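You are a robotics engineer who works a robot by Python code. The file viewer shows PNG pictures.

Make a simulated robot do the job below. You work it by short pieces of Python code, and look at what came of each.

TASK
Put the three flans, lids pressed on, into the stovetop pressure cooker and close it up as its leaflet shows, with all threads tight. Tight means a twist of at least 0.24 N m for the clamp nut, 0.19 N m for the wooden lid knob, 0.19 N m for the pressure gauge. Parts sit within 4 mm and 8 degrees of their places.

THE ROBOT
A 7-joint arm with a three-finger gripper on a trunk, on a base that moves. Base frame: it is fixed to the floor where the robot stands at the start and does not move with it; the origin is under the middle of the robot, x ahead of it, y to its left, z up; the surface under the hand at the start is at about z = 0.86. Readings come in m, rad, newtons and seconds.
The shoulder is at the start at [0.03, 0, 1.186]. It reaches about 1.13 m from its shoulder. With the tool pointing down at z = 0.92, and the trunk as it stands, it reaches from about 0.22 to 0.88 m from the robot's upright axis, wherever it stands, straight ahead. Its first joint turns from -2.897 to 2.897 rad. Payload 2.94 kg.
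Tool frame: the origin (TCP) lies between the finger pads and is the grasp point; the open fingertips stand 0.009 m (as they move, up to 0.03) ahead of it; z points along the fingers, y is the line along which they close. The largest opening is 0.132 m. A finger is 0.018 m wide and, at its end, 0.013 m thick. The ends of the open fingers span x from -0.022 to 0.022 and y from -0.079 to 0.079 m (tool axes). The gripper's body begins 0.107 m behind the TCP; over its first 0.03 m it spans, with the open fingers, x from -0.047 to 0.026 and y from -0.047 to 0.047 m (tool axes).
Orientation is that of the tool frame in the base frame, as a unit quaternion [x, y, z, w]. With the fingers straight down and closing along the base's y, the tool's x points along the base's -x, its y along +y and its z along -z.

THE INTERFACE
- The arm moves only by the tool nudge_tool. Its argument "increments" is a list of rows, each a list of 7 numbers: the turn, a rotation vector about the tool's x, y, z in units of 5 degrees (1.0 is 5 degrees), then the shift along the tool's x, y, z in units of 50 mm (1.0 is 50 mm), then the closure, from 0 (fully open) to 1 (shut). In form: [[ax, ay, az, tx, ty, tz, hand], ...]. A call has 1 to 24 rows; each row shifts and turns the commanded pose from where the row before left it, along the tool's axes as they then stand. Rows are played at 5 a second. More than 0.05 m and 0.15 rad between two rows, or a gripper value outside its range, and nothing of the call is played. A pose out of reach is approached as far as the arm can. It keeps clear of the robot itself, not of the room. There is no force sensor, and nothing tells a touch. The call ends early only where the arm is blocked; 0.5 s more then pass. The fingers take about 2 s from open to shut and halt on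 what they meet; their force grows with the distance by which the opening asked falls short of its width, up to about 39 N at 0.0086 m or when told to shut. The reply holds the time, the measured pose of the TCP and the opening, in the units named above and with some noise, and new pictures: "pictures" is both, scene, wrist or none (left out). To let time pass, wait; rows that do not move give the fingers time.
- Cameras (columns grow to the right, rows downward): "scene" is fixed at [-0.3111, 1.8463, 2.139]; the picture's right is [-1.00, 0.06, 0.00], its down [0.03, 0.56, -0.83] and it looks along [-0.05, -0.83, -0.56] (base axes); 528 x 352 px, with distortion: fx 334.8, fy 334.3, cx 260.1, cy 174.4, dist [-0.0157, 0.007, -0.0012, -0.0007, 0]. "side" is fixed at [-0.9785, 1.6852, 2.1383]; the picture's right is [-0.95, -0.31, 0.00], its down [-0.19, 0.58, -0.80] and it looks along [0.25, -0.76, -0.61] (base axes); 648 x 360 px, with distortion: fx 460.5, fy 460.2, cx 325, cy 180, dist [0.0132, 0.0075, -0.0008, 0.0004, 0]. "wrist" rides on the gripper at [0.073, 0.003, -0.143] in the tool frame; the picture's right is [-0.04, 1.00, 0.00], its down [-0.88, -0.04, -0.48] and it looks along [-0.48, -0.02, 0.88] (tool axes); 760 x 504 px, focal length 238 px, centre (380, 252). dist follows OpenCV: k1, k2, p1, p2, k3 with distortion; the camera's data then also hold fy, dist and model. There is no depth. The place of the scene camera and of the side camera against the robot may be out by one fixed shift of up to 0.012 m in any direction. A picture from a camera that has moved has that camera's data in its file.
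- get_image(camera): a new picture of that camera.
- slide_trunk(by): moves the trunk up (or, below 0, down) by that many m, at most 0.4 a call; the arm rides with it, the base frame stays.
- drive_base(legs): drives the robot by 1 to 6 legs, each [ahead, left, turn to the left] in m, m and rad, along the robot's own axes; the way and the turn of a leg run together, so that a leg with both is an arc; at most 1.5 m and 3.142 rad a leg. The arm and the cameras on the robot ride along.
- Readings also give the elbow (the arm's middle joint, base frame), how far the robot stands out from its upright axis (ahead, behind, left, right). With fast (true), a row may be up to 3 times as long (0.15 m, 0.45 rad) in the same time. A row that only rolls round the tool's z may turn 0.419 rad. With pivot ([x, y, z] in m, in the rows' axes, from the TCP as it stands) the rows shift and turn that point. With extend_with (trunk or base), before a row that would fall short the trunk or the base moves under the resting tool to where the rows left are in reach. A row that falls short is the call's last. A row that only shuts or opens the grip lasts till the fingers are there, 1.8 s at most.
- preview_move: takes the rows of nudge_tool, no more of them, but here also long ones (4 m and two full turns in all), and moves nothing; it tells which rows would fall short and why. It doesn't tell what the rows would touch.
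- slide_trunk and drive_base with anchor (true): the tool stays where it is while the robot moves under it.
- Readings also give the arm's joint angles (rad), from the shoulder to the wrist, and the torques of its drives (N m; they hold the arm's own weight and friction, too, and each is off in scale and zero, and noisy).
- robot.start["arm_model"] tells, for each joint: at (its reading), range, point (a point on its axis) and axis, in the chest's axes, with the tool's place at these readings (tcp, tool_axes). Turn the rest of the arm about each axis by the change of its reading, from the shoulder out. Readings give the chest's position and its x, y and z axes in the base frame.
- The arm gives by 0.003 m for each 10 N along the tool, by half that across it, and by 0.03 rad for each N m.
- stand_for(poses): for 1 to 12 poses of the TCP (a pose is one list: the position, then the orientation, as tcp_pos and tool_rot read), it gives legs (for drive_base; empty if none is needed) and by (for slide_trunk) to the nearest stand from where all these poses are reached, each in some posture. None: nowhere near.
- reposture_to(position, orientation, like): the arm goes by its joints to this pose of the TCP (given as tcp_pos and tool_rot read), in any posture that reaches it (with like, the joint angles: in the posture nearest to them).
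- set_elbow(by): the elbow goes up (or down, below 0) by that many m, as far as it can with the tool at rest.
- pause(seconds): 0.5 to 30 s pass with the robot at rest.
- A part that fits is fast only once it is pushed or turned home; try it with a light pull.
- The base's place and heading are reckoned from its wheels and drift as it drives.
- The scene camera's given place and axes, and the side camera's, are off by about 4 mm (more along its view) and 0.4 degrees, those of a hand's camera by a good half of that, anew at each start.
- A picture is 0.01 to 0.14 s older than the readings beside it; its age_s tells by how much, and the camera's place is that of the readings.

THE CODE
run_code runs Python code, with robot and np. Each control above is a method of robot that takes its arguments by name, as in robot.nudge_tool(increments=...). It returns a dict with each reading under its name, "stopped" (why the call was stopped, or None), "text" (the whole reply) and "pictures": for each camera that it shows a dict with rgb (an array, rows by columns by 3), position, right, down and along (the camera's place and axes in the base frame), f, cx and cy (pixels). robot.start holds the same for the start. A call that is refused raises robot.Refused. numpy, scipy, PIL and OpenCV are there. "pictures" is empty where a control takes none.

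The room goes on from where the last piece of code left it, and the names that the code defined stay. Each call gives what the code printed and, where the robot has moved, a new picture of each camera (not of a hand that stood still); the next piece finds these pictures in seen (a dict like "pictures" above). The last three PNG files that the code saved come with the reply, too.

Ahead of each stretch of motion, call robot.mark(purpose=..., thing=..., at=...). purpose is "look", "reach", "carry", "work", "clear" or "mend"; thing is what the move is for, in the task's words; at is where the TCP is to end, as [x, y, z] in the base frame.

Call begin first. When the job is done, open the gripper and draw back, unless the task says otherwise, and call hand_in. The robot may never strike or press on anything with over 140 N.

Request:
begin()

```text
The code runs in /workdir/runs/start0.
clock: 0.0
tcp_pos: [0.3896, -0.3858, 1.2491]
tool_rot: [0.0, 1.0, 0.0, 0.0]
opening: 0.1324
joint angles: [0.824, 0.065, 0.225, 1.604, 0.002, 1.246, -0.824]
joint torques: [-0.56, -16.68, -22.31, -17.73, 0.26, -0.04, -0.19]
elbow: [0.1105, -0.0866, 1.6117]
trunk travel left (down, up): [-0.25, 0.29]
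robot x, y, heading: [0.0022, 0.0029, 0.002]
stands out: [0.45, 0.27, 0.27, 0.474]
chest position: [0.002, -0.0021, 1.1849]
chest axes: [[1.0, 0.0, -0.0028], [0.0, 1.0, 0.0015], [0.0028, -0.0015, 1.0]]
at 0 s; pictures: scene, wrist, side
```

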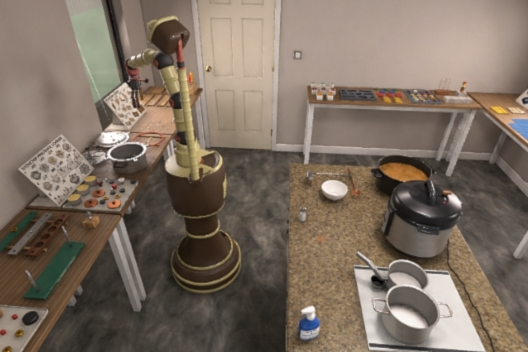

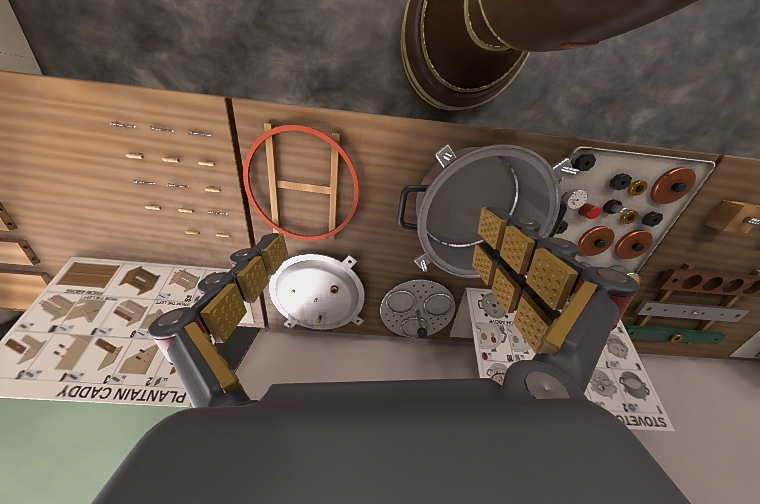

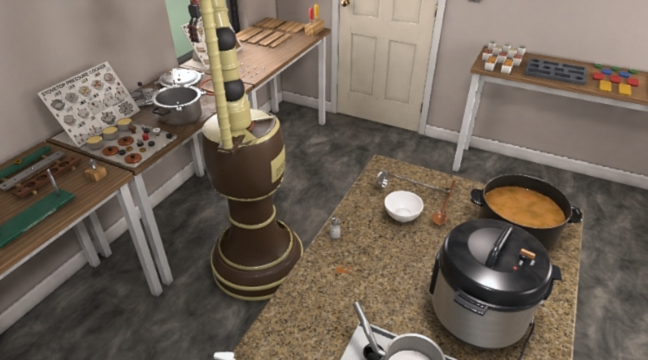

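```python
import cv2, json
from PIL import Image
print(robot.start.keys())
for k,v in robot.start.items():
    if k not in ('pictures',): print(k, v)
for c,p in robot.start['pictures'].items():
    print(c,{k:v for k,v in p.items() if k!='rgb'}, p['rgb'].shape)
def crop(rgb,x0,y0,x1,y1,s,name):
    im=Image.fromarray(rgb[y0:y1,x0:x1]).resize((int((x1-x0)*s),int((y1-y0)*s)),Image.LANCZOS)
    im.save(name)
P=robot.start['pictures']
crop(P['wrist']['rgb'],380,110,740,350,4,'a.png')
crop(P['side']['rgb'],20,40,240,190,6,'b.png')
crop(P['scene']['rgb'],0,100,180,240,7,'c.png')
```

```text
dict_keys(['stopped', 'text', 'clock', 'tcp_pos', 'tool_rot', 'opening', 'joint angles', 'joint torques', 'elbow', 'trunk travel left (down, up)', 'robot x, y, heading', 'stands out', 'chest position', 'chest axes', 'pictures', 'arm_model'])
stopped None
text clock: 0.0
tcp_pos: [0.3896, -0.3858, 1.2491]
tool_rot: [0.0, 1.0, 0.0, 0.0]
opening: 0.1324
joint angles: [0.824, 0.065, 0.225, 1.604, 0.002, 1.246, -0.824]
joint torques: [-0.56, -16.68, -22.31, -17.73, 0.26, -0.04, -0.19]
elbow: [0.1105, -0.0866, 1.6117]
trunk travel left (down, up): [-0.25, 0.29]
robot x, y, heading: [0.0022, 0.0029, 0.002]
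stands out: [0.45, 0.27, 0.27, 0.474]
chest position: [0.002, -0.0021, 1.1849]
chest axes: [[1.0, 0.0, -0.0028], [0.0, 1.0, 0.0015], [0.0028, -0.0015, 1.0]]
clock 0.0
tcp_pos [0.3896, -0.3858, 1.2491]
tool_rot [0.0, 1.0, 0.0, 0.0]
opening 0.1324
joint angles [0.824, 0.065, 0.225, 1.604, 0.002, 1.246, -0.824]
joint torques [-0.56, -16.68, -22.31, -17.73, 0.26, -0.04, -0.19]
elbow [0.1105, -0.0866, 1.6117]
trunk travel left (down, up) [-0.25, 0.29]
robot x, y, heading [0.0022, 0.0029, 0.002]
stands out [0.45, 0.27, 0.27, 0.474]
chest position [0.002, -0.0021, 1.1849]
chest axes [[1.0, 0.0, -0.0028], [0.0, 1.0, 0.0015], [0.0028, -0.0015, 1.0]]
arm_model {'at': [0.82292, 0.06528, 0.22515, 1.60326, 0.00087, 1.24617, -0.82327], 'range': [[-2.86234, 2.86234], [-1.46608, 2.05949], [-0.45379, 1.65806], [0.03491, 2.56563], [-2.86234, 2.86234], [-2.00713, 2.00713], [-3.00197, 3.00197]], 'point': [[0.0272, 0.0015, -0.1769], [0.0267, 0.0018, 0.0011], [0.036, -0.0086, 0.2243], [0.1061, -0.0844, 0.4269], [0.2002, -0.1859, 0.4249], [0.3815, -0.3812, 0.3366], [0.3818, -0.3814, 0.2666]], 'axis': [[0.0028, -0.0015, -1.0], [0.7332, 0.6801, 0.001], [0.7332, 0.6801, 0.001], [0.7332, 0.6801, 0.001], [0.6458, -0.6957, -0.3145], [0.7334, 0.6798, 0.0019], [0.0046, -0.0021, -1.0]], 'slides': [False, False, False, False, False, False, False], 'tcp': [0.3827, -0.3818, 0.0686], 'tool_axes': [[-1.0, 0.0, -0.0046], [0.0, 1.0, -0.0021], [0.0046, -0.0021, -1.0]]}
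scene {'position': array([-0.3111,  1.8463,  2.139 ]), 'right': array([-0.9985,  0.0556,  0.    ]), 'down': array([ 0.0311,  0.5586, -0.8289]), 'along': array([-0.0461, -0.8276, -0.5594]), 'f': 334.8, 'cx': 260.1, 'cy': 174.4, 'fy': 334.3, 'dist': array([-0.0157,  0.007 , -0.0012, -0.0007,  0.    ]), 'model': 'radial', 'age_s': 0.102} (352, 528, 3)
wrist {'position': array([ 0.3188, -0.3816,  1.3931]), 'right': array([ 4.290e-02,  9.991e-01, -9.000e-04]), 'down': array([ 0.8794, -0.0374,  0.4747]), 'along': array([ 0.4742, -0.0212, -0.8802]), 'f': 237.5, 'cx': 380.0, 'cy': 252.0, 'age_s': 0.036} (504, 760, 3)
side {'position': array([-0.9785,  1.6852,  2.1383]), 'right': array([-0.9501, -0.3119,  0.    ]), 'down': array([-0.1892,  0.5763, -0.795 ]), 'along': array([ 0.248 , -0.7554, -0.6066]), 'f': 460.5, 'cx': 325.0, 'cy': 180.0, 'fy': 460.2, 'dist': array([ 0.0132,  0.0075, -0.0008,  0.0004,  0.    ]), 'model': 'radial', 'age_s': 0.109} (360, 648, 3)
at 0 s; pictures: a.png, b.png, c.png
```

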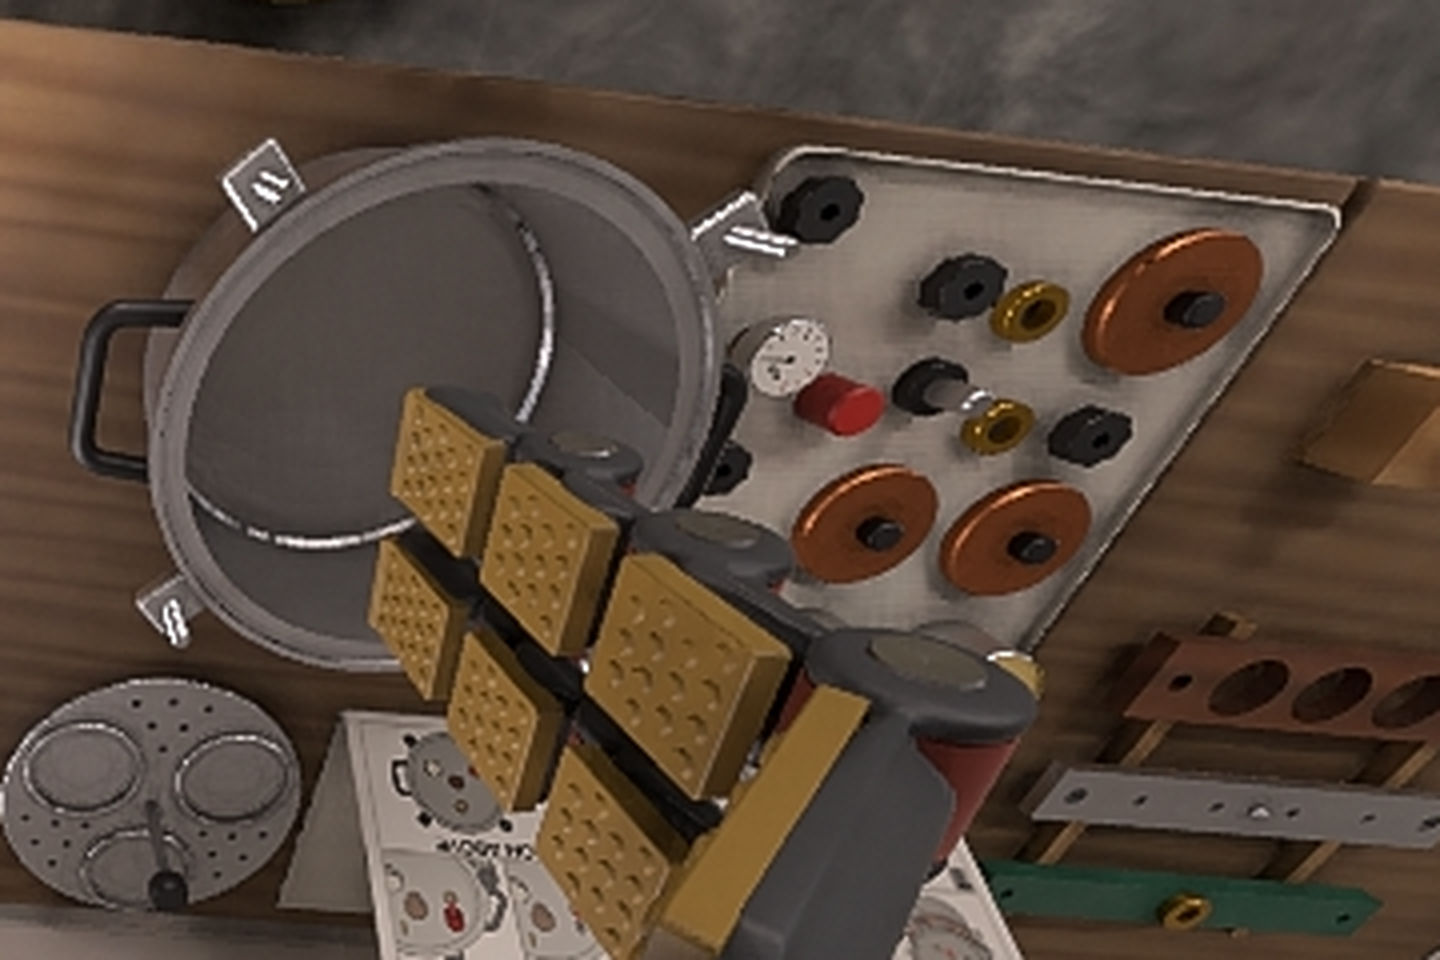

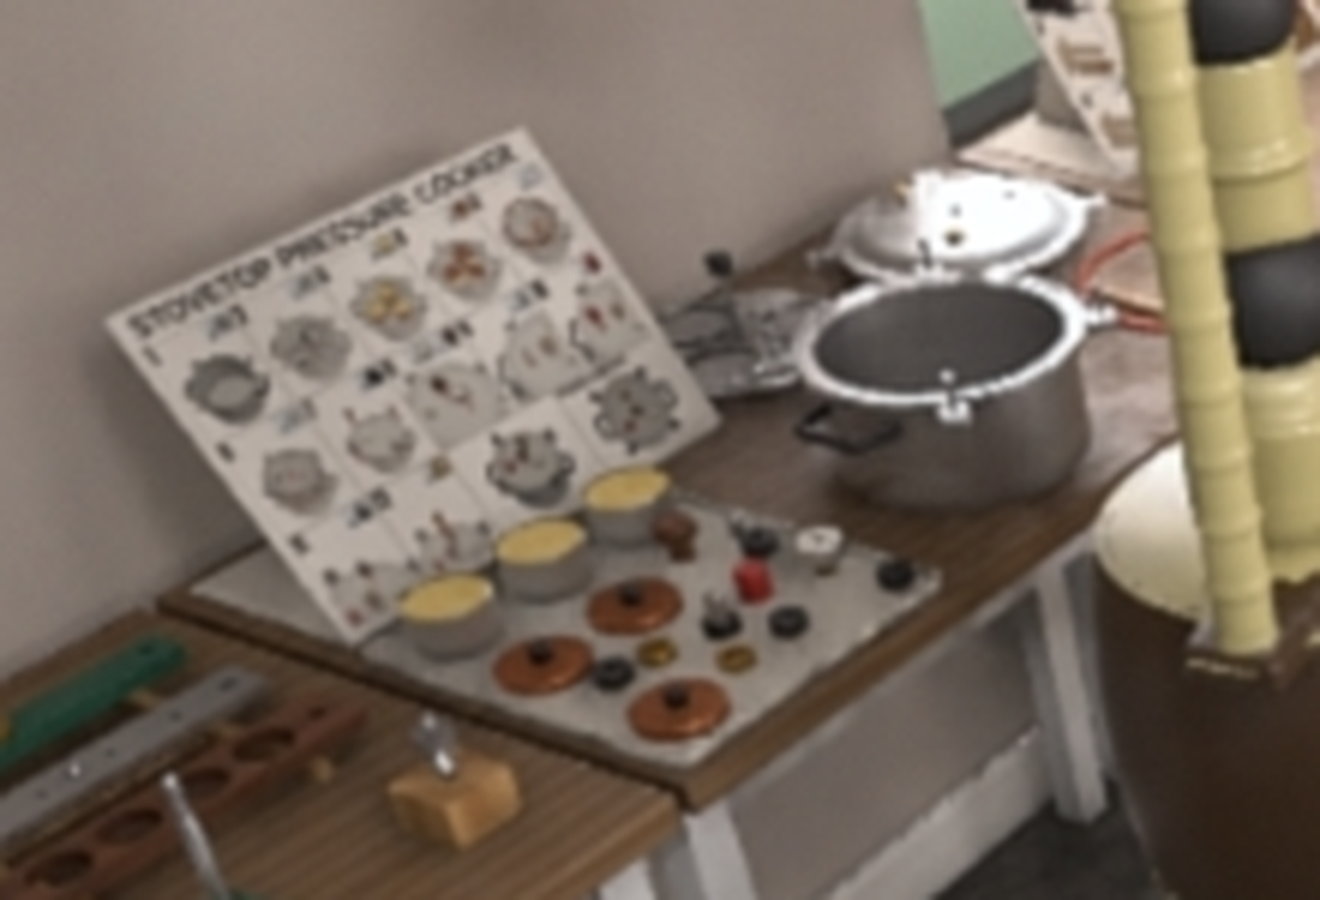

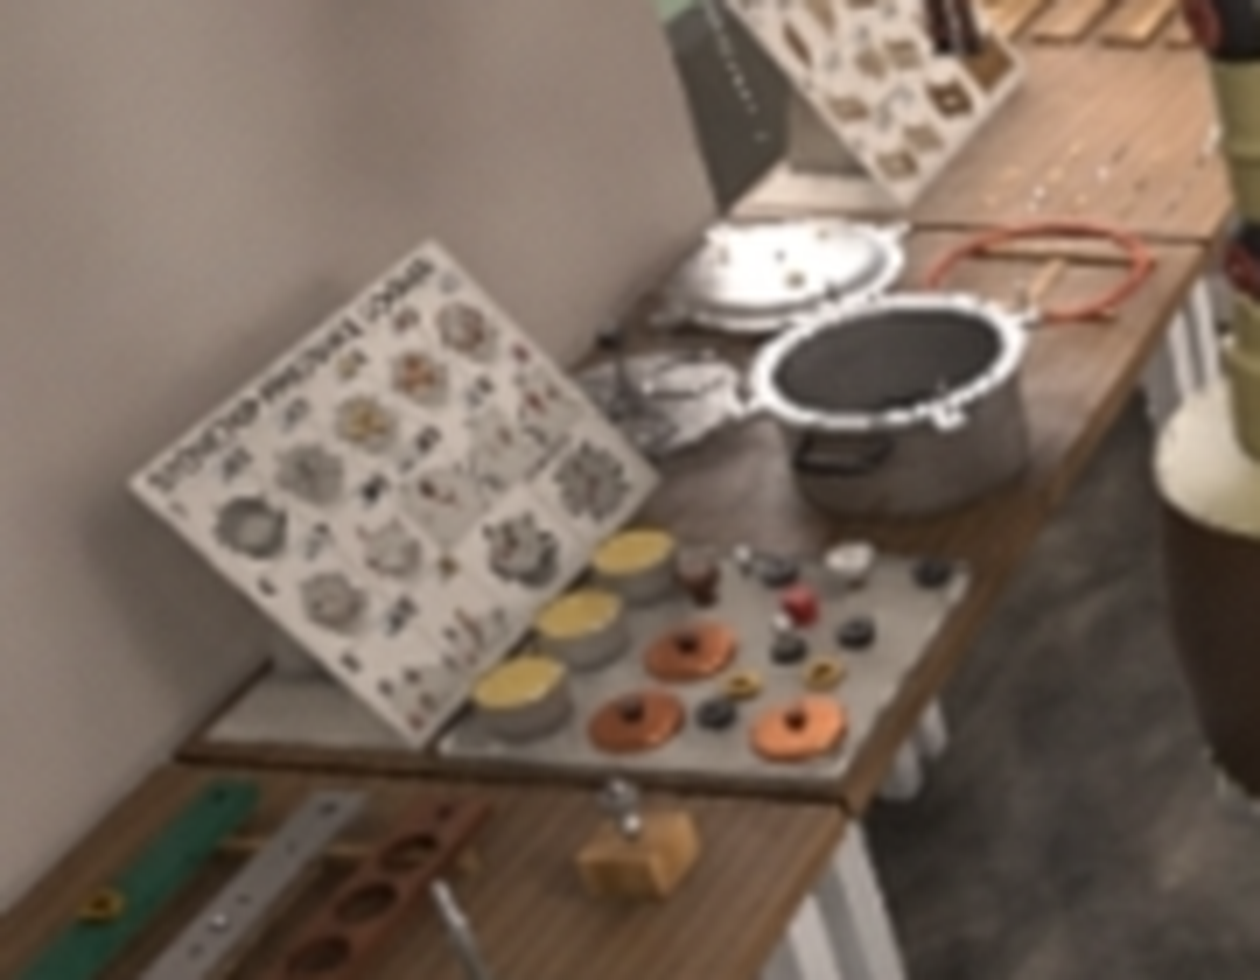

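```python
from scipy.spatial.transform import Rotation as Rot
np.set_printoptions(precision=4,suppress=True,linewidth=160)
def ray(p,u,v):
    fx=p['f']; fy=p.get('fy',fx)
    if 'dist' in p and p['dist'] is not None:
        K=np.array([[fx,0,p['cx']],[0,fy,p['cy']],[0,0,1.]])
        x,y=cv2.undistortPoints(np.array([[[u,v]]],float),K,np.array(p['dist'],float))[0,0]
    else:
        x=(u-p['cx'])/fx; y=(v-p['cy'])/fy
    d=np.array(p['along'])+x*np.array(p['right'])+y*np.array(p['down'])
    return np.array(p['position'],float), d/np.linalg.norm(d)
def onz(p,u,v,z):
    o,d=ray(p,u,v); return o+d*(z-o[2])/d[2]
def proj(p,X):
    X=np.atleast_2d(X)-np.array(p['position'])
    x=X@p['right']/(X@p['along']); y=X@p['down']/(X@p['along'])
    fx=p['f']; fy=p.get('fy',fx)
    if 'dist' in p and p['dist'] is not None:
        k1,k2,p1,p2,k3=p['dist']; r2=x*x+y*y; s=1+k1*r2+k2*r2**2+k3*r2**3
        x,y=x*s+2*p1*x*y+p2*(r2+2*x*x), y*s+p1*(r2+2*y*y)+2*p2*x*y
    return np.stack([p['cx']+fx*x,p['cy']+fy*y],1)
def tri(obs):
    A=np.zeros((3,3)); b=np.zeros(3)
    for p,u,v in obs:
        o,d=ray(p,u,v); M=np.eye(3)-np.outer(d,d); A+=M; b+=M@o
    X=np.linalg.solve(A,b)
    return X,[np.round(proj(p,X)[0]-[u,v],1) for p,u,v in obs]
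W0,S0,C0=P['wrist'],P['side'],P['scene']
sb=lambda x,y:(S0,20+x/6-.5,40+y/6-.5)
cb=lambda x,y:(C0,x/7-.5,100+y/7-.5)
wb=lambda x,y:(W0,380+x/4-.5,110+y/4-.5)
print('leaflet TL',tri([sb(105,320),cb(130,485)]))
print('leaflet TR',tri([sb(522,127),cb(432,238)]))
print('leaflet BR',tri([sb(720,422),cb(660,472),wb(343,712)]))
print('leaflet BL',tri([sb(352,642),cb(420,748)]))
print('gauge',tri([sb(818,540),cb(850,555),wb(790,357)]))
print('red',tri([sb(752,565),cb(800,593),wb(855,408)]))
print('lid1',tri([sb(676,692),cb(797,714),wb(1205,308)]))
print('lid2',tri([sb(540,648),cb(634,708),wb(1040,548)]))
print('lid3',tri([sb(632,588),cb(689,640),wb(884,535)]))
print('rack knob',tri([sb(719,263),cb(608,338),wb(168,890)]))
print('nut',tri([sb(895,570),cb(932,570),wb(828,210)]))
for n,(u,v) in dict(gasket=(301,182),lid=(318,291),rack=(417,308),pot=(490,210)).items():
    print(n,onz(W0,u,v,0.86),onz(W0,u,v,0.9),onz(W0,u,v,0.99))
for uv in [(0,72),(230,97),(720,155),(265,330),(600,350)]: print(onz(W0,*uv,0.86))
crop(W0['rgb'],220,100,480,350,5,'a.png')
crop(np.rot90(W0['rgb'],2),70,50,320,230,5,'b.png')
```

```text
leaflet TL (array([0.962 , 0.1996, 1.119 ]), [array([0.1, 0.9]), array([-0.2, -0.8])])
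leaflet TR (array([ 0.9025, -0.2225,  1.1225]), [array([0.1, 0.6]), array([-0.1, -0.5])])
leaflet BR (array([ 0.7253, -0.1687,  0.8797]), [array([-0.2,  0.5]), array([1.5, 0.3]), array([0.3, 3.7])])
leaflet BL (array([0.811 , 0.2199, 0.8563]), [array([-0. ,  0.9]), array([-0.1, -0.7])])
gauge (array([0.4805, 0.023 , 0.9073]), [array([-0.2,  0.6]), array([ 1.3, -0.3]), array([0.2, 3.6])])
red (array([0.5124, 0.0723, 0.9025]), [array([-0.1,  1.1]), array([ 1.3, -0.5]), array([0.3, 3.7])])
lid1 (array([0.4668, 0.2408, 0.8937]), [array([-0.3,  0.7]), array([ 1.3, -0.4]), array([-0. ,  3.2])])
lid2 (array([0.6087, 0.2241, 0.8933]), [array([-0.2,  1.2]), array([ 1.4, -0.5]), array([0.5, 3.4])])
lid3 (array([0.595 , 0.1265, 0.8942]), [array([-0.4,  1.3]), array([ 1.4, -0.7]), array([0.3, 3.3])])
rack knob (array([ 0.7975, -0.2978,  0.9653]), [array([-0.6,  1.4]), array([ 1.7, -0.2]), array([-0.2,  4.7])])
nut (array([0.4084, 0.0263, 0.8926]), [array([-0.6,  0.8]), array([ 1.2, -0.6]), array([-0.3,  2.9])])
gasket [ 0.4237 -0.5606  0.86  ] [ 0.4159 -0.5472  0.9   ] [ 0.3981 -0.517   0.99  ]
lid [ 0.7225 -0.5731  0.86  ] [ 0.6923 -0.5588  0.9   ] [ 0.6241 -0.5264  0.99  ]
rack [ 0.7963 -0.2944  0.86  ] [ 0.7605 -0.301   0.9   ] [ 0.6798 -0.3157  0.99  ]
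pot [ 0.5059 -0.1339  0.86  ] [ 0.4919 -0.1525  0.9   ] [ 0.4603 -0.1943  0.99  ]
[ 0.2065 -1.0666  0.86  ]
[ 0.262 -0.663  0.86 ]
[0.4063 0.3245 0.86  ]
[ 0.8654 -0.7625  0.86  ]
[1.001 0.31  0.86 ]
at 0 s; pictures: a.png, b.png
```

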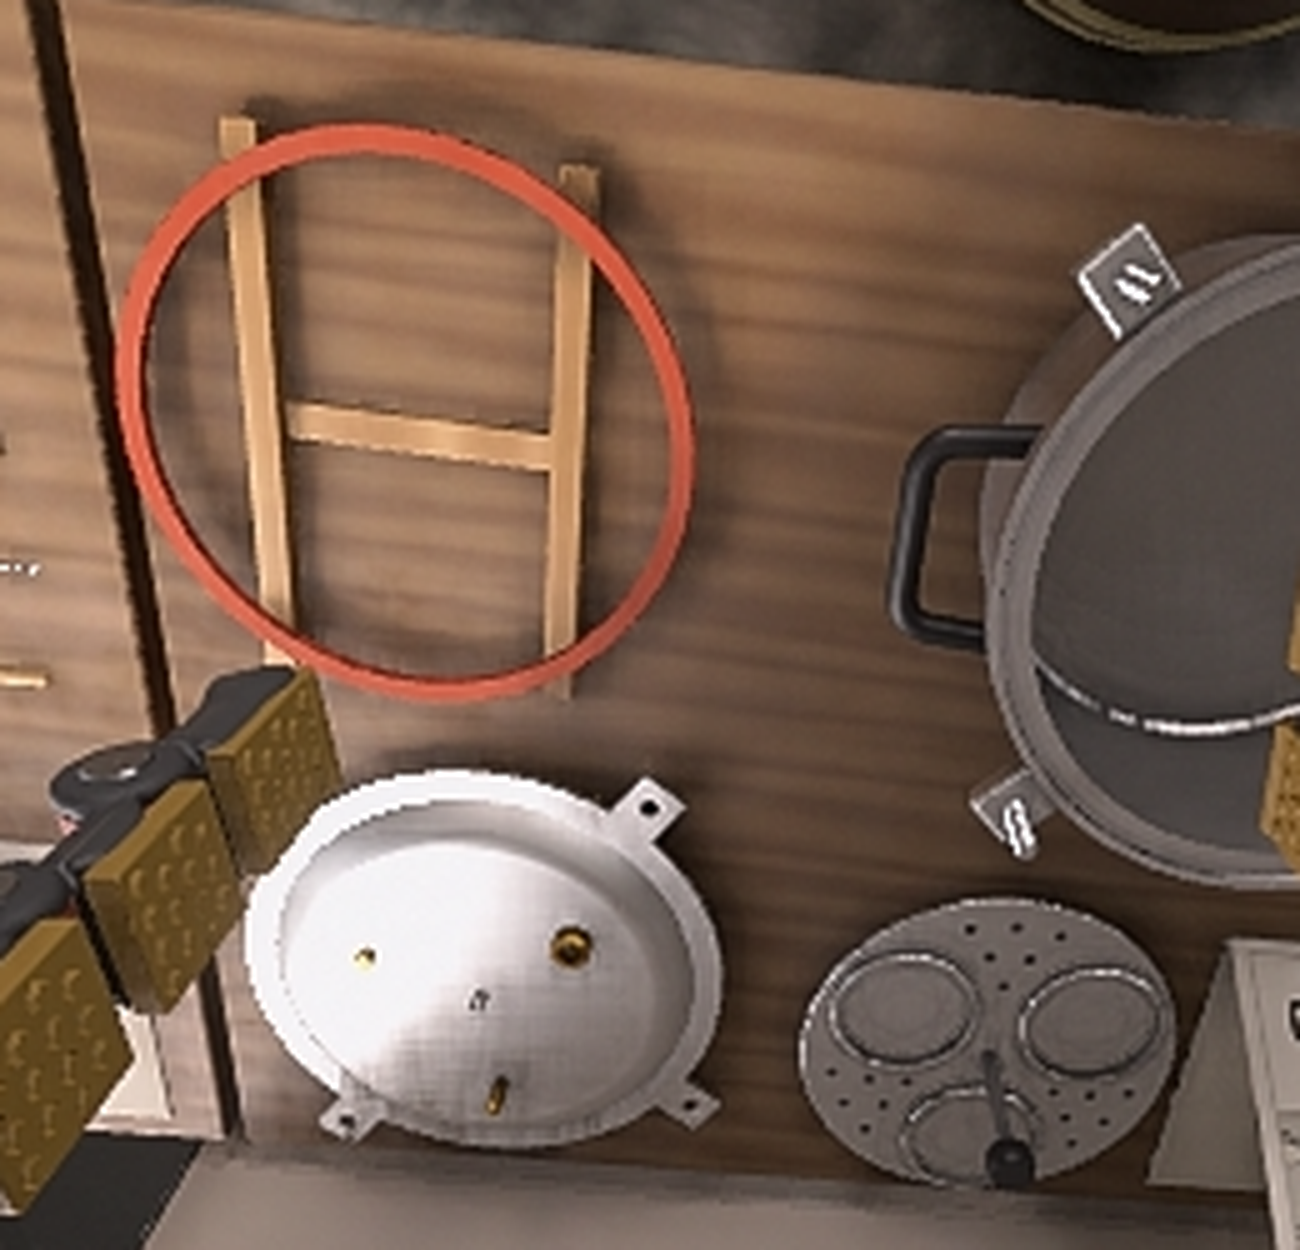

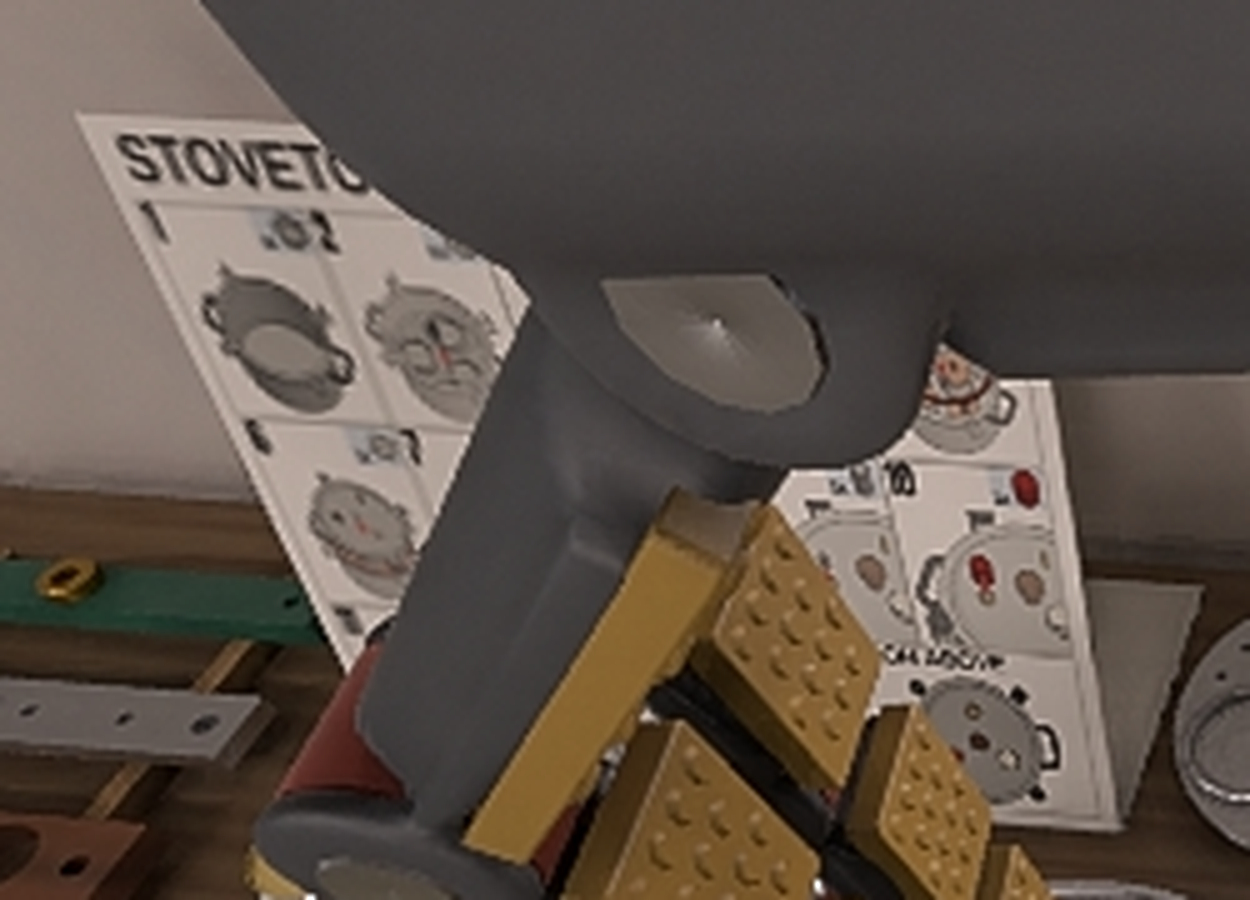

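```python
import pickle, os
from scipy.spatial.transform import Slerp
class St: pass
st=St(); st.p=np.array(robot.start['tcp_pos'],float); st.R=Rot.from_quat(robot.start['tool_rot']); st.g=0.0; st.last=robot.start
PICS={'start':dict(W0,tcp=np.array(robot.start['tcp_pos']),q=np.array(robot.start['tool_rot']))}
RD=Rot.from_quat([0,1,0,0])
def down(yaw=0,pitch=0,roll=0):
    # yaw about base z (deg); pitch>0 swings the fingers toward -tool x (away from the camera side)
    return Rot.from_euler('z',yaw,degrees=True)*RD*Rot.from_euler('y',-pitch,degrees=True)*Rot.from_euler('x',roll,degrees=True)
def rows_from(poses,p0=None,R0=None):
    p=st.p.copy() if p0 is None else p0; R=st.R if R0 is None else R0
    rows=[]
    for (q,Q,g) in poses:
        w=(R.inv()*Q).as_rotvec(); t=R.inv().apply(q-p)
        rows.append([float(x) for x in [*(np.degrees(w)/5),*(t/0.05),min(1,max(0,g))]]); p=q; R=Q
    return rows
def plan(wps,v=0.04,w=0.125,blend=0.03,ease=True):
    # wps: list of (pos,Rot|None,grip|None); flowing path with rounded corners
    ps=[st.p.copy()]; Rs=[st.R]; gs=[st.g]
    for wp in wps:
        wp=list(wp)+[None]*(3-len(wp))
        ps.append(np.array(wp[0],float) if wp[0] is not None else ps[-1]); Rs.append(wp[1] if wp[1] is not None else Rs[-1]); gs.append(wp[2] if wp[2] is not None else gs[-1])
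    ps=np.array(ps)
    c=[max(np.linalg.norm(ps[i+1]-ps[i])/v,(Rs[i].inv()*Rs[i+1]).magnitude()/w,1e-3) for i in range(len(ps)-1)]
    T=np.r_[0,np.cumsum(c)]; sl=Slerp(T,Rot.concatenate(Rs))
    def pos(t):
        q=np.array([np.interp(t,T,ps[:,k]) for k in range(3)])
        for i in range(1,len(ps)-1):
            va=(ps[i]-ps[i-1])/c[i-1]; vb=(ps[i+1]-ps[i])/c[i]
            h=min(c[i-1]/2,c[i]/2,blend/v)
            if abs(t-T[i])<h and h>1e-6: q=q+(vb-va)*(h-abs(t-T[i]))**2/(4*h)
        return q
    L=T[-1]
    if ease and L>1.0:
        n=int(np.ceil(L+1.0)); wt=np.ones(n); wt[0]=0.6; wt[-1]=0.4
    else:
        n=max(1,int(np.ceil(L-1e-6))); wt=np.ones(n)
    ts=np.minimum(np.cumsum(wt)/wt.sum()*L,L)
    return [(pos(t),sl(t),float(np.interp(t,T,gs))) for t in ts]
def report(r):
    e=np.array(r['tcp_pos'])-st.p; a=np.degrees((Rot.from_quat(r['tool_rot'])*st.R.inv()).as_rotvec())
    print('t',r['clock'],'tcp',r['tcp_pos'],'err mm',np.round(e*1000,1),'ang',np.round(a,2),'open',r['opening'],'stop',r['stopped'])
    print('   q',r['joint angles'],'tau',r['joint torques'])
def keep(name,r):
    if 'wrist' in r['pictures']:
        PICS[name]=dict(r['pictures']['wrist'],tcp=np.array(r['tcp_pos']),q=np.array(r['tool_rot']),opening=r['opening'],cmd_p=st.p.copy(),cmd_q=st.R.as_quat())
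        return PICS[name]
def play(poses,name=None,quiet=False,**kw):
    n=len(poses); k=int(np.ceil(n/24)); sz=int(np.ceil(n/k))
    for i in range(0,n,sz):
        ch=poses[i:i+sz]
        r=robot.nudge_tool(increments=rows_from(ch),**kw)
        st.p,st.R,st.g=ch[-1][0].copy(),ch[-1][1],ch[-1][2]; st.last=r
        if r['stopped']:
            print('STOPPED',r['text']); break
    if not quiet: report(r)
    if name: snap(name)
    return r
def snap(name):
    r=robot.get_image(camera='wrist')
    for k in ('tcp_pos','tool_rot','opening'):
        if k not in r: r[k]=st.last[k]
    return keep(name,r)
def go(wps,name=None,v=0.04,w=0.125,blend=0.03,ease=True,**kw):
    return play(plan(wps,v,w,blend,ease),name,**kw)
def preview(wps):
    poses=[]; p,R,g=st.p,st.R,st.g
    for wp in wps:
        wp=list(wp)+[None]*(3-len(wp))
        p=np.array(wp[0],float) if wp[0] is not None else p; R=wp[1] if wp[1] is not None else R
        poses.append((p,R,g))
    r=robot.preview_move(increments=rows_from(poses)); print(r['text']); return r
print(down(0,50).as_matrix())
preview([((0.56,-0.20,1.2),down(0,0)),((0.78,0.02,1.13),down(-8.5,52))])
r=robot.get_image(camera='wrist'); print(r.keys()); print(r['text'])
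```

```text
[[-0.6428  0.      0.766 ]
 [ 0.      1.      0.    ]
 [-0.766   0.     -0.6428]]
every row is in reach
dict_keys(['stopped', 'text', 'taken', 'pictures'])
taken
at 0 s; pictures: scene, wrist, side
```

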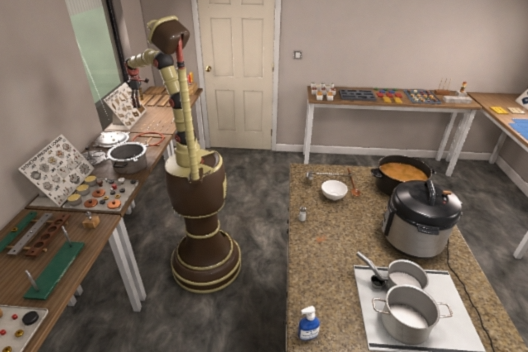

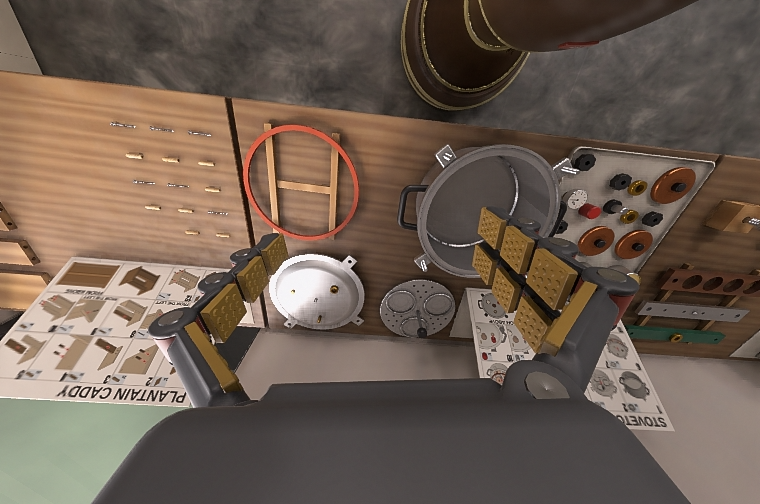

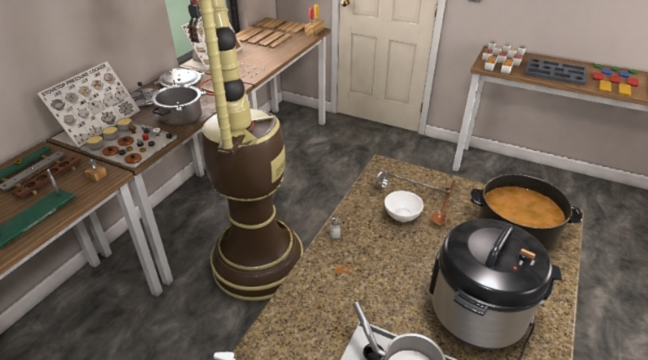

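```python
def camR(p): return np.stack([p['right'],p['down'],p['along']],1)
CR=RD.inv().as_matrix()@camR(W0); CT=RD.inv().apply(W0['position']-np.array(robot.start['tcp_pos']))
print(CR,CT)
def vcam(p,R):
    M=R.as_matrix()@CR
    return dict(position=np.array(p)+R.apply([0.073,0.003,-0.143]),right=M[:,0],down=M[:,1],along=M[:,2],f=237.5,cx=380.,cy=252.)
LC=np.array([[0.962,0.1996,1.119],[0.9025,-0.2225,1.1225],[0.74,-0.2,0.862],[0.803,0.222,0.862]])
for p,R in [((0.78,0.02,1.13),down(-8.5,52)),((0.79,0.015,1.10),down(-8.5,52)),((0.79,0.015,1.10),down(-8.5,45)),((0.80,0.015,1.12),down(-8.5,55)),((0.78,0.015,1.07),down(-8.5,45))]:
    c=vcam(p,R); n=np.cross(LC[1]-LC[0],LC[3]-LC[0]); n/=np.linalg.norm(n)
    print(p,c['position'],abs((np.array(p)-LC[0])@n)); print(proj(c,LC).round().tolist())
```

```text
[[-0.0429 -0.8794 -0.4742]
 [ 0.9991 -0.0374 -0.0212]
 [ 0.0009 -0.4747  0.8802]] [ 0.0708  0.0042 -0.144 ]
(0.78, 0.02, 1.13) [0.6245 0.0463 1.1605] 0.13652209828563586
[[540.0, 255.0], [219.0, 269.0], [109.0, -52.0], [617.0, -86.0]]
(0.79, 0.015, 1.1) [0.6345 0.0413 1.1305] 0.111621152418069
[[552.0, 277.0], [214.0, 292.0], [92.0, -42.0], [644.0, -79.0]]
(0.79, 0.015, 1.1) [0.6394 0.0405 1.1495] 0.111621152418069
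[[556.0, 291.0], [211.0, 306.0], [131.0, 2.0], [608.0, -28.0]]
(0.8, 0.015, 1.12) [0.6432 0.0415 1.1422] 0.11382679915456384
[[553.0, 255.0], [209.0, 270.0], [54.0, -108.0], [673.0, -153.0]]
(0.78, 0.015, 1.07) [0.6294 0.0405 1.1195] 0.10411687060452333
[[558.0, 317.0], [214.0, 331.0], [135.0, 37.0], [610.0, 9.0]]
at 0 s; pictures: none, as the robot has not moved
```

```python
robot.mark(purpose='look',thing='leaflet',at=[0.77,0.015,1.10])
go([((0.58,-0.06,1.16),down(-4,14))],'a1')
go([((0.77,0.015,1.10),down(-8.5,48))],'a2')
def rectify(p,O,ex,ey,w,h,s):
    xs,ys=np.meshgrid(np.arange(int(w*s))/s,np.arange(int(h*s))/s)
    X=O+xs[...,None]*ex+ys[...,None]*ey
    uv=proj(p,X.reshape(-1,3)).reshape(*xs.shape,2).astype(np.float32)
    return cv2.remap(p['rgb'],uv[...,0],uv[...,1],cv2.INTER_CUBIC)
ex=LC[1]-LC[0]; ex/=np.linalg.norm(ex); ey=LC[3]-LC[0]; ey-=ex*(ey@ex); ey/=np.linalg.norm(ey)
Image.fromarray(rectify(PICS['a2'],LC[0]-0.02*ex-0.02*ey,ex,ey,0.47,0.35,3600)).save('a.png')
Image.fromarray(PICS['a1']['rgb']).resize((1520,1008),Image.LANCZOS).save('b.png')
```

```text
t 3.5 tcp [0.5793, -0.0598, 1.1636] err mm [-0.7  0.2  3.6] ang [0.02 0.09 0.08] open 0.1324 stop None
   q [0.113, -0.021, 0.363, 1.777, 0.016, 0.777, -0.054] tau [-0.74, -15.3, -22.82, -17.72, 0.25, -0.84, -0.1]
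t 6.0 tcp [0.7698, 0.0172, 1.1016] err mm [-0.2  2.2  1.6] ang [-0.02  0.07 -0.18] open 0.1324 stop None
   q [-0.086, -0.119, 1.098, 1.23, -1.042, 0.202, 1.194] tau [-0.25, -19.13, -29.56, -17.98, 0.09, -1.08, -0.07]
at 6 s; pictures: scene, wrist, side, a.png, b.png
```

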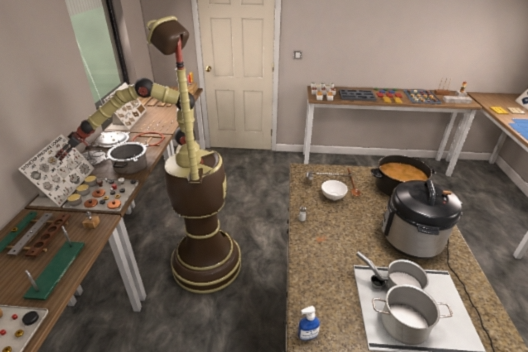

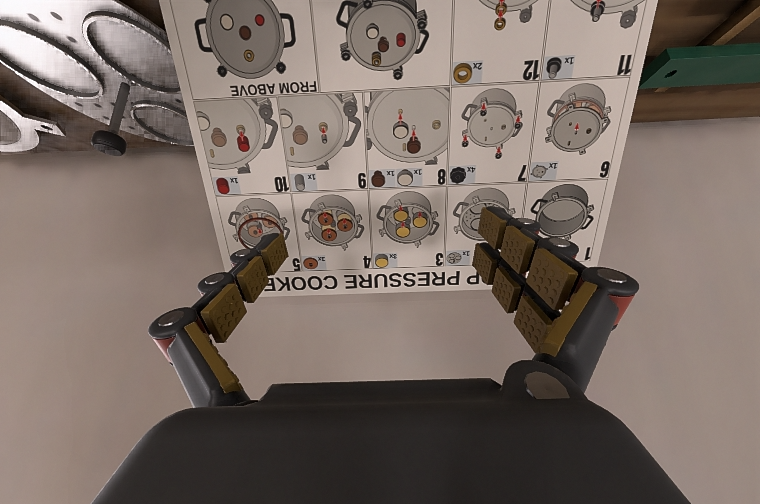

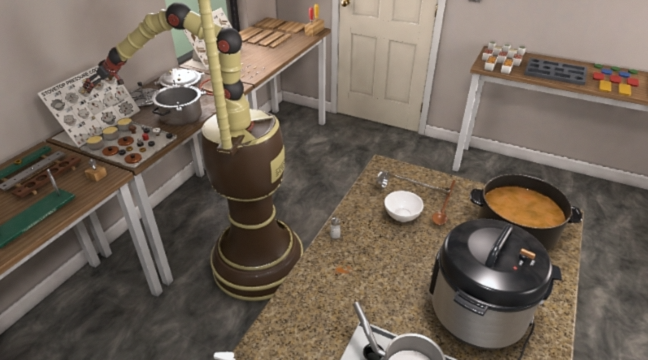

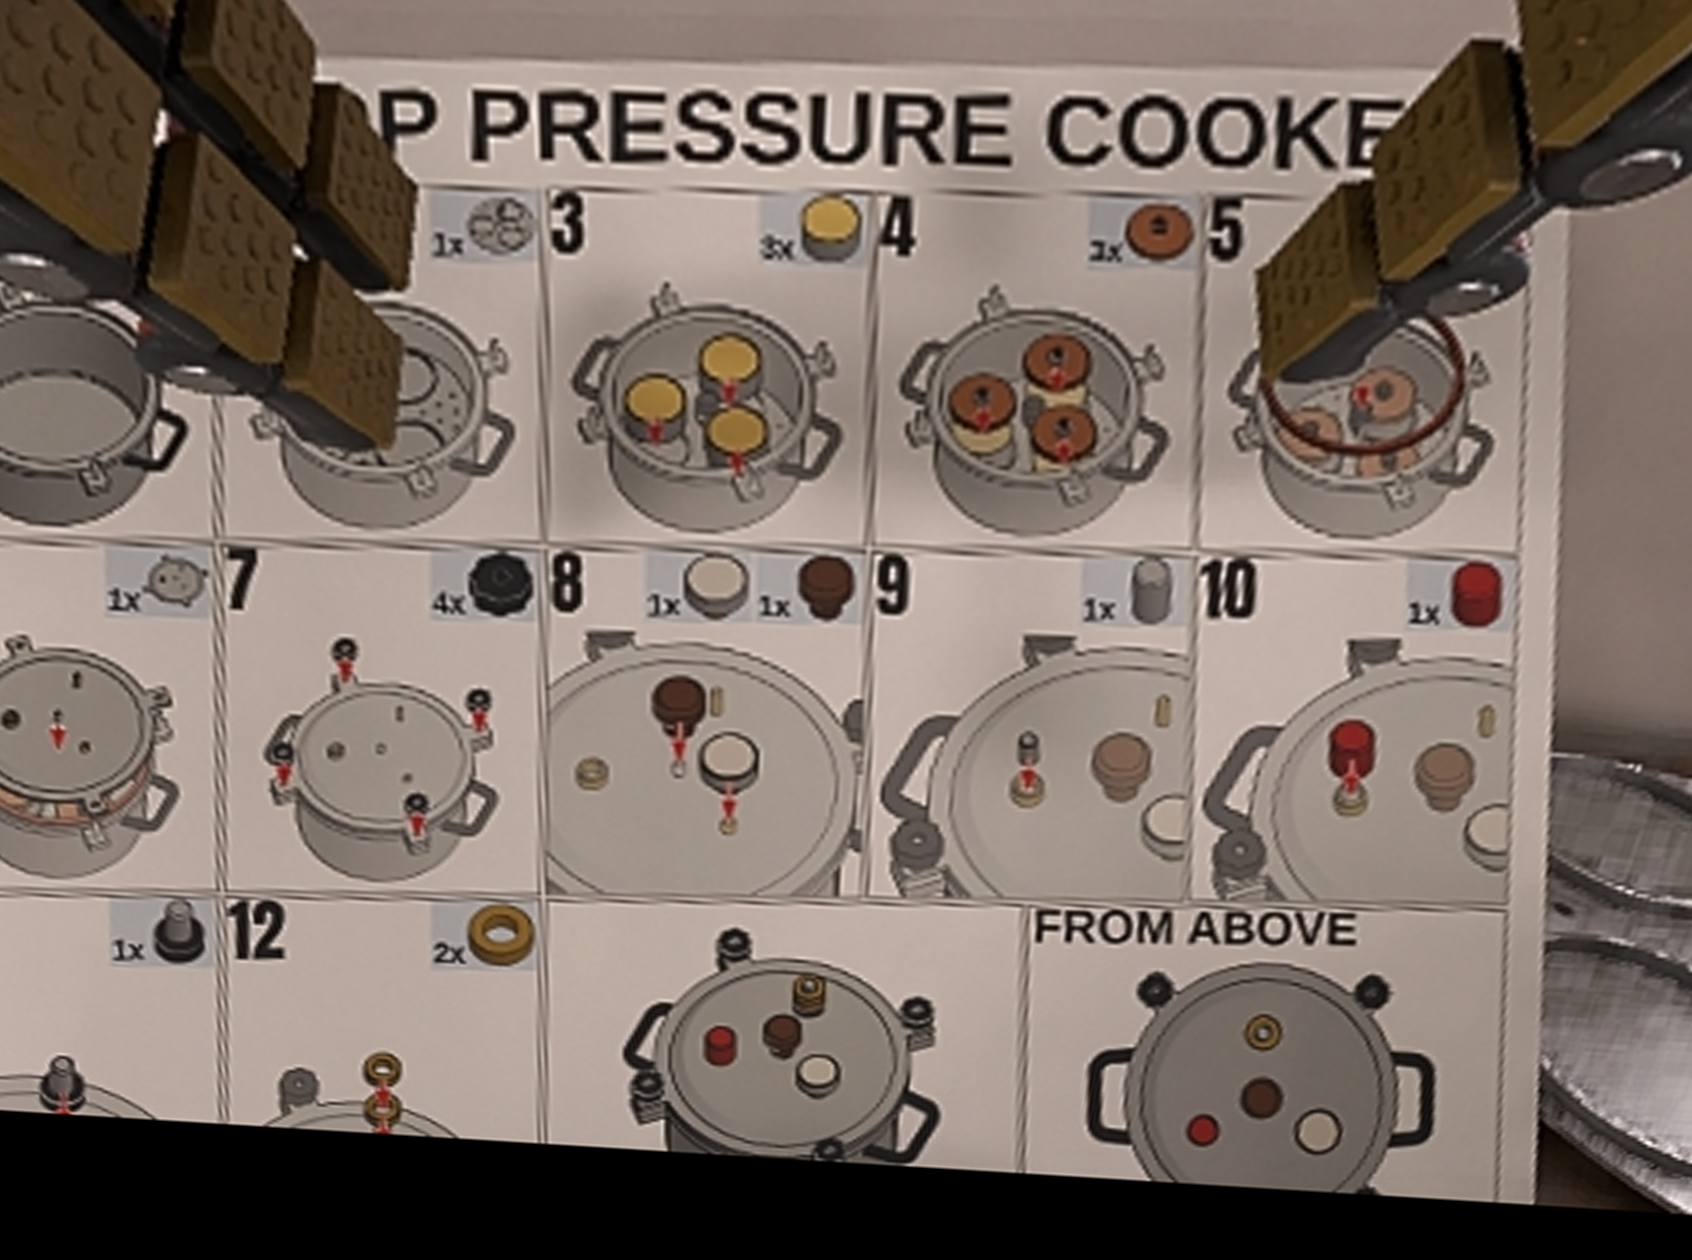

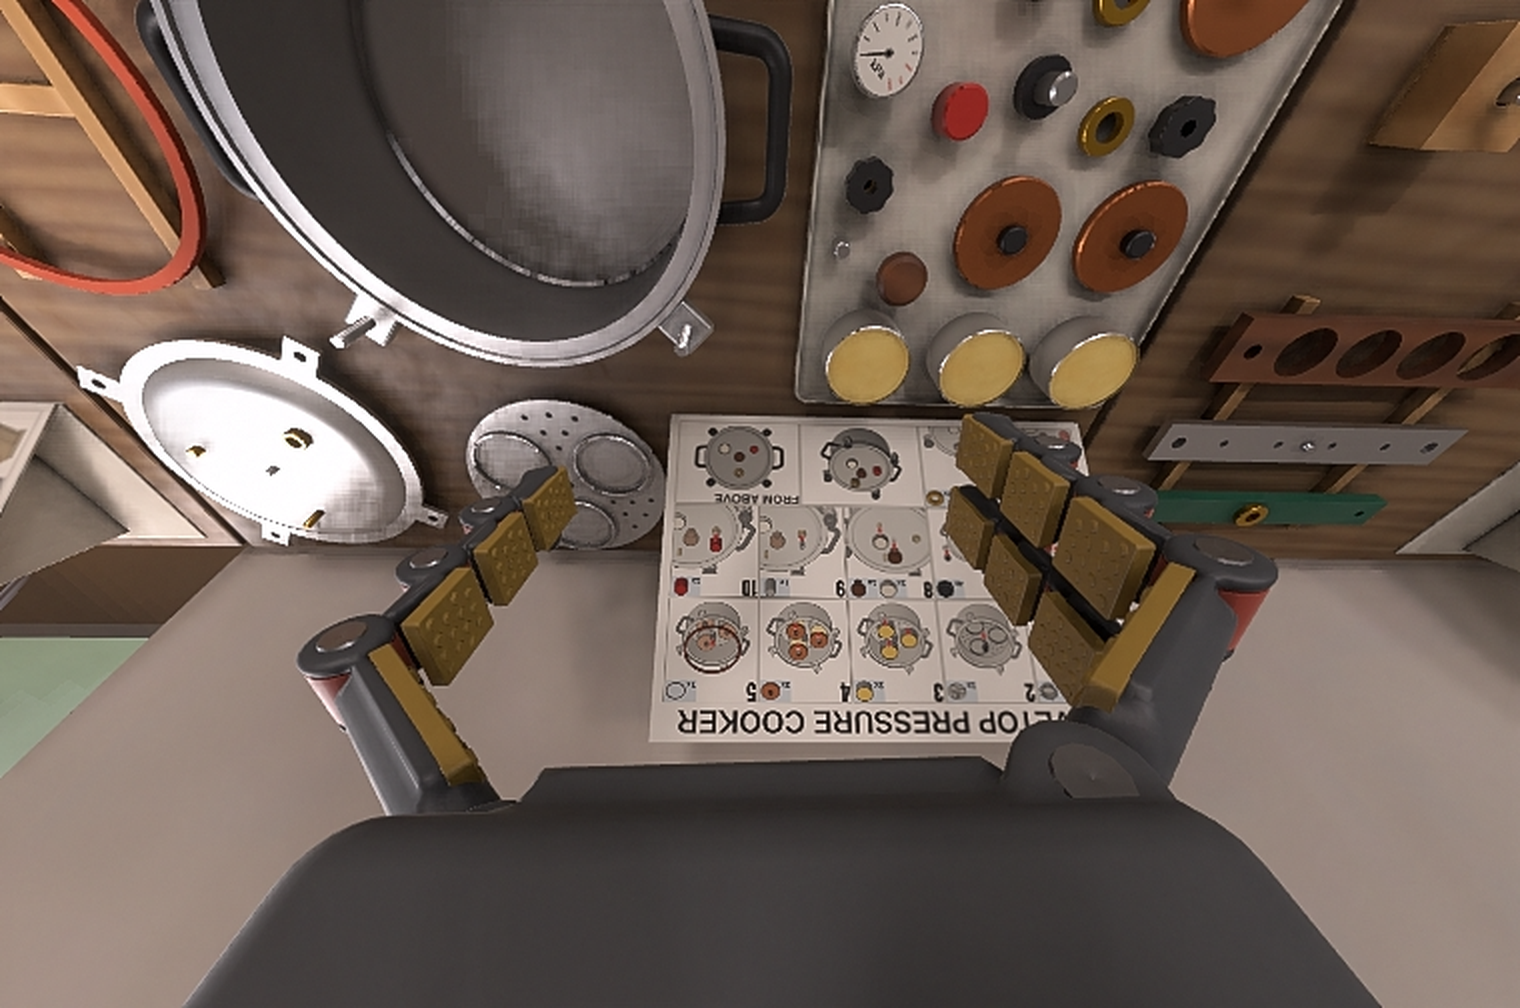

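```python
O=LC[0]-0.02*ex-0.02*ey
A2=PICS['a2']; A1=PICS['a1']
Image.fromarray(rectify(A2,O+0.0*ex+0.045*ey-0.04*ex,ex,ey,0.3,0.21,5500)).save('a.png')
Image.fromarray(rectify(A1,O+0.05*ex+0.045*ey,ex,ey,0.39,0.12,4300)).save('b.png')
Image.fromarray(rectify(A2,O+0.15*ex+0.245*ey,ex,ey,0.28,0.1,6000)).save('c.png')
print(A2['tcp'],A2['q'],A1['tcp'],A1['q'])
for A in (A1,A2):
    R=Rot.from_quat(A['q']); print(R.inv().apply(A['position']-A['tcp']), R.inv().as_matrix()@camR(A))
```

```text
[0.7698 0.0172 1.1016] [ 0.069  0.911 -0.031  0.405] [ 0.5793 -0.0598  1.1636] [ 0.034  0.992 -0.004  0.121]
[ 0.0713  0.0054 -0.1425] [[-0.0455 -0.8795 -0.4737]
 [ 0.999  -0.0399 -0.022 ]
 [ 0.0004 -0.4743  0.8804]]
[ 0.0717  0.0034 -0.1437] [[-0.0424 -0.8781 -0.4766]
 [ 0.9991 -0.037  -0.021 ]
 [ 0.0009 -0.477   0.8789]]
at 6 s; pictures: a.png, b.png, c.png
```

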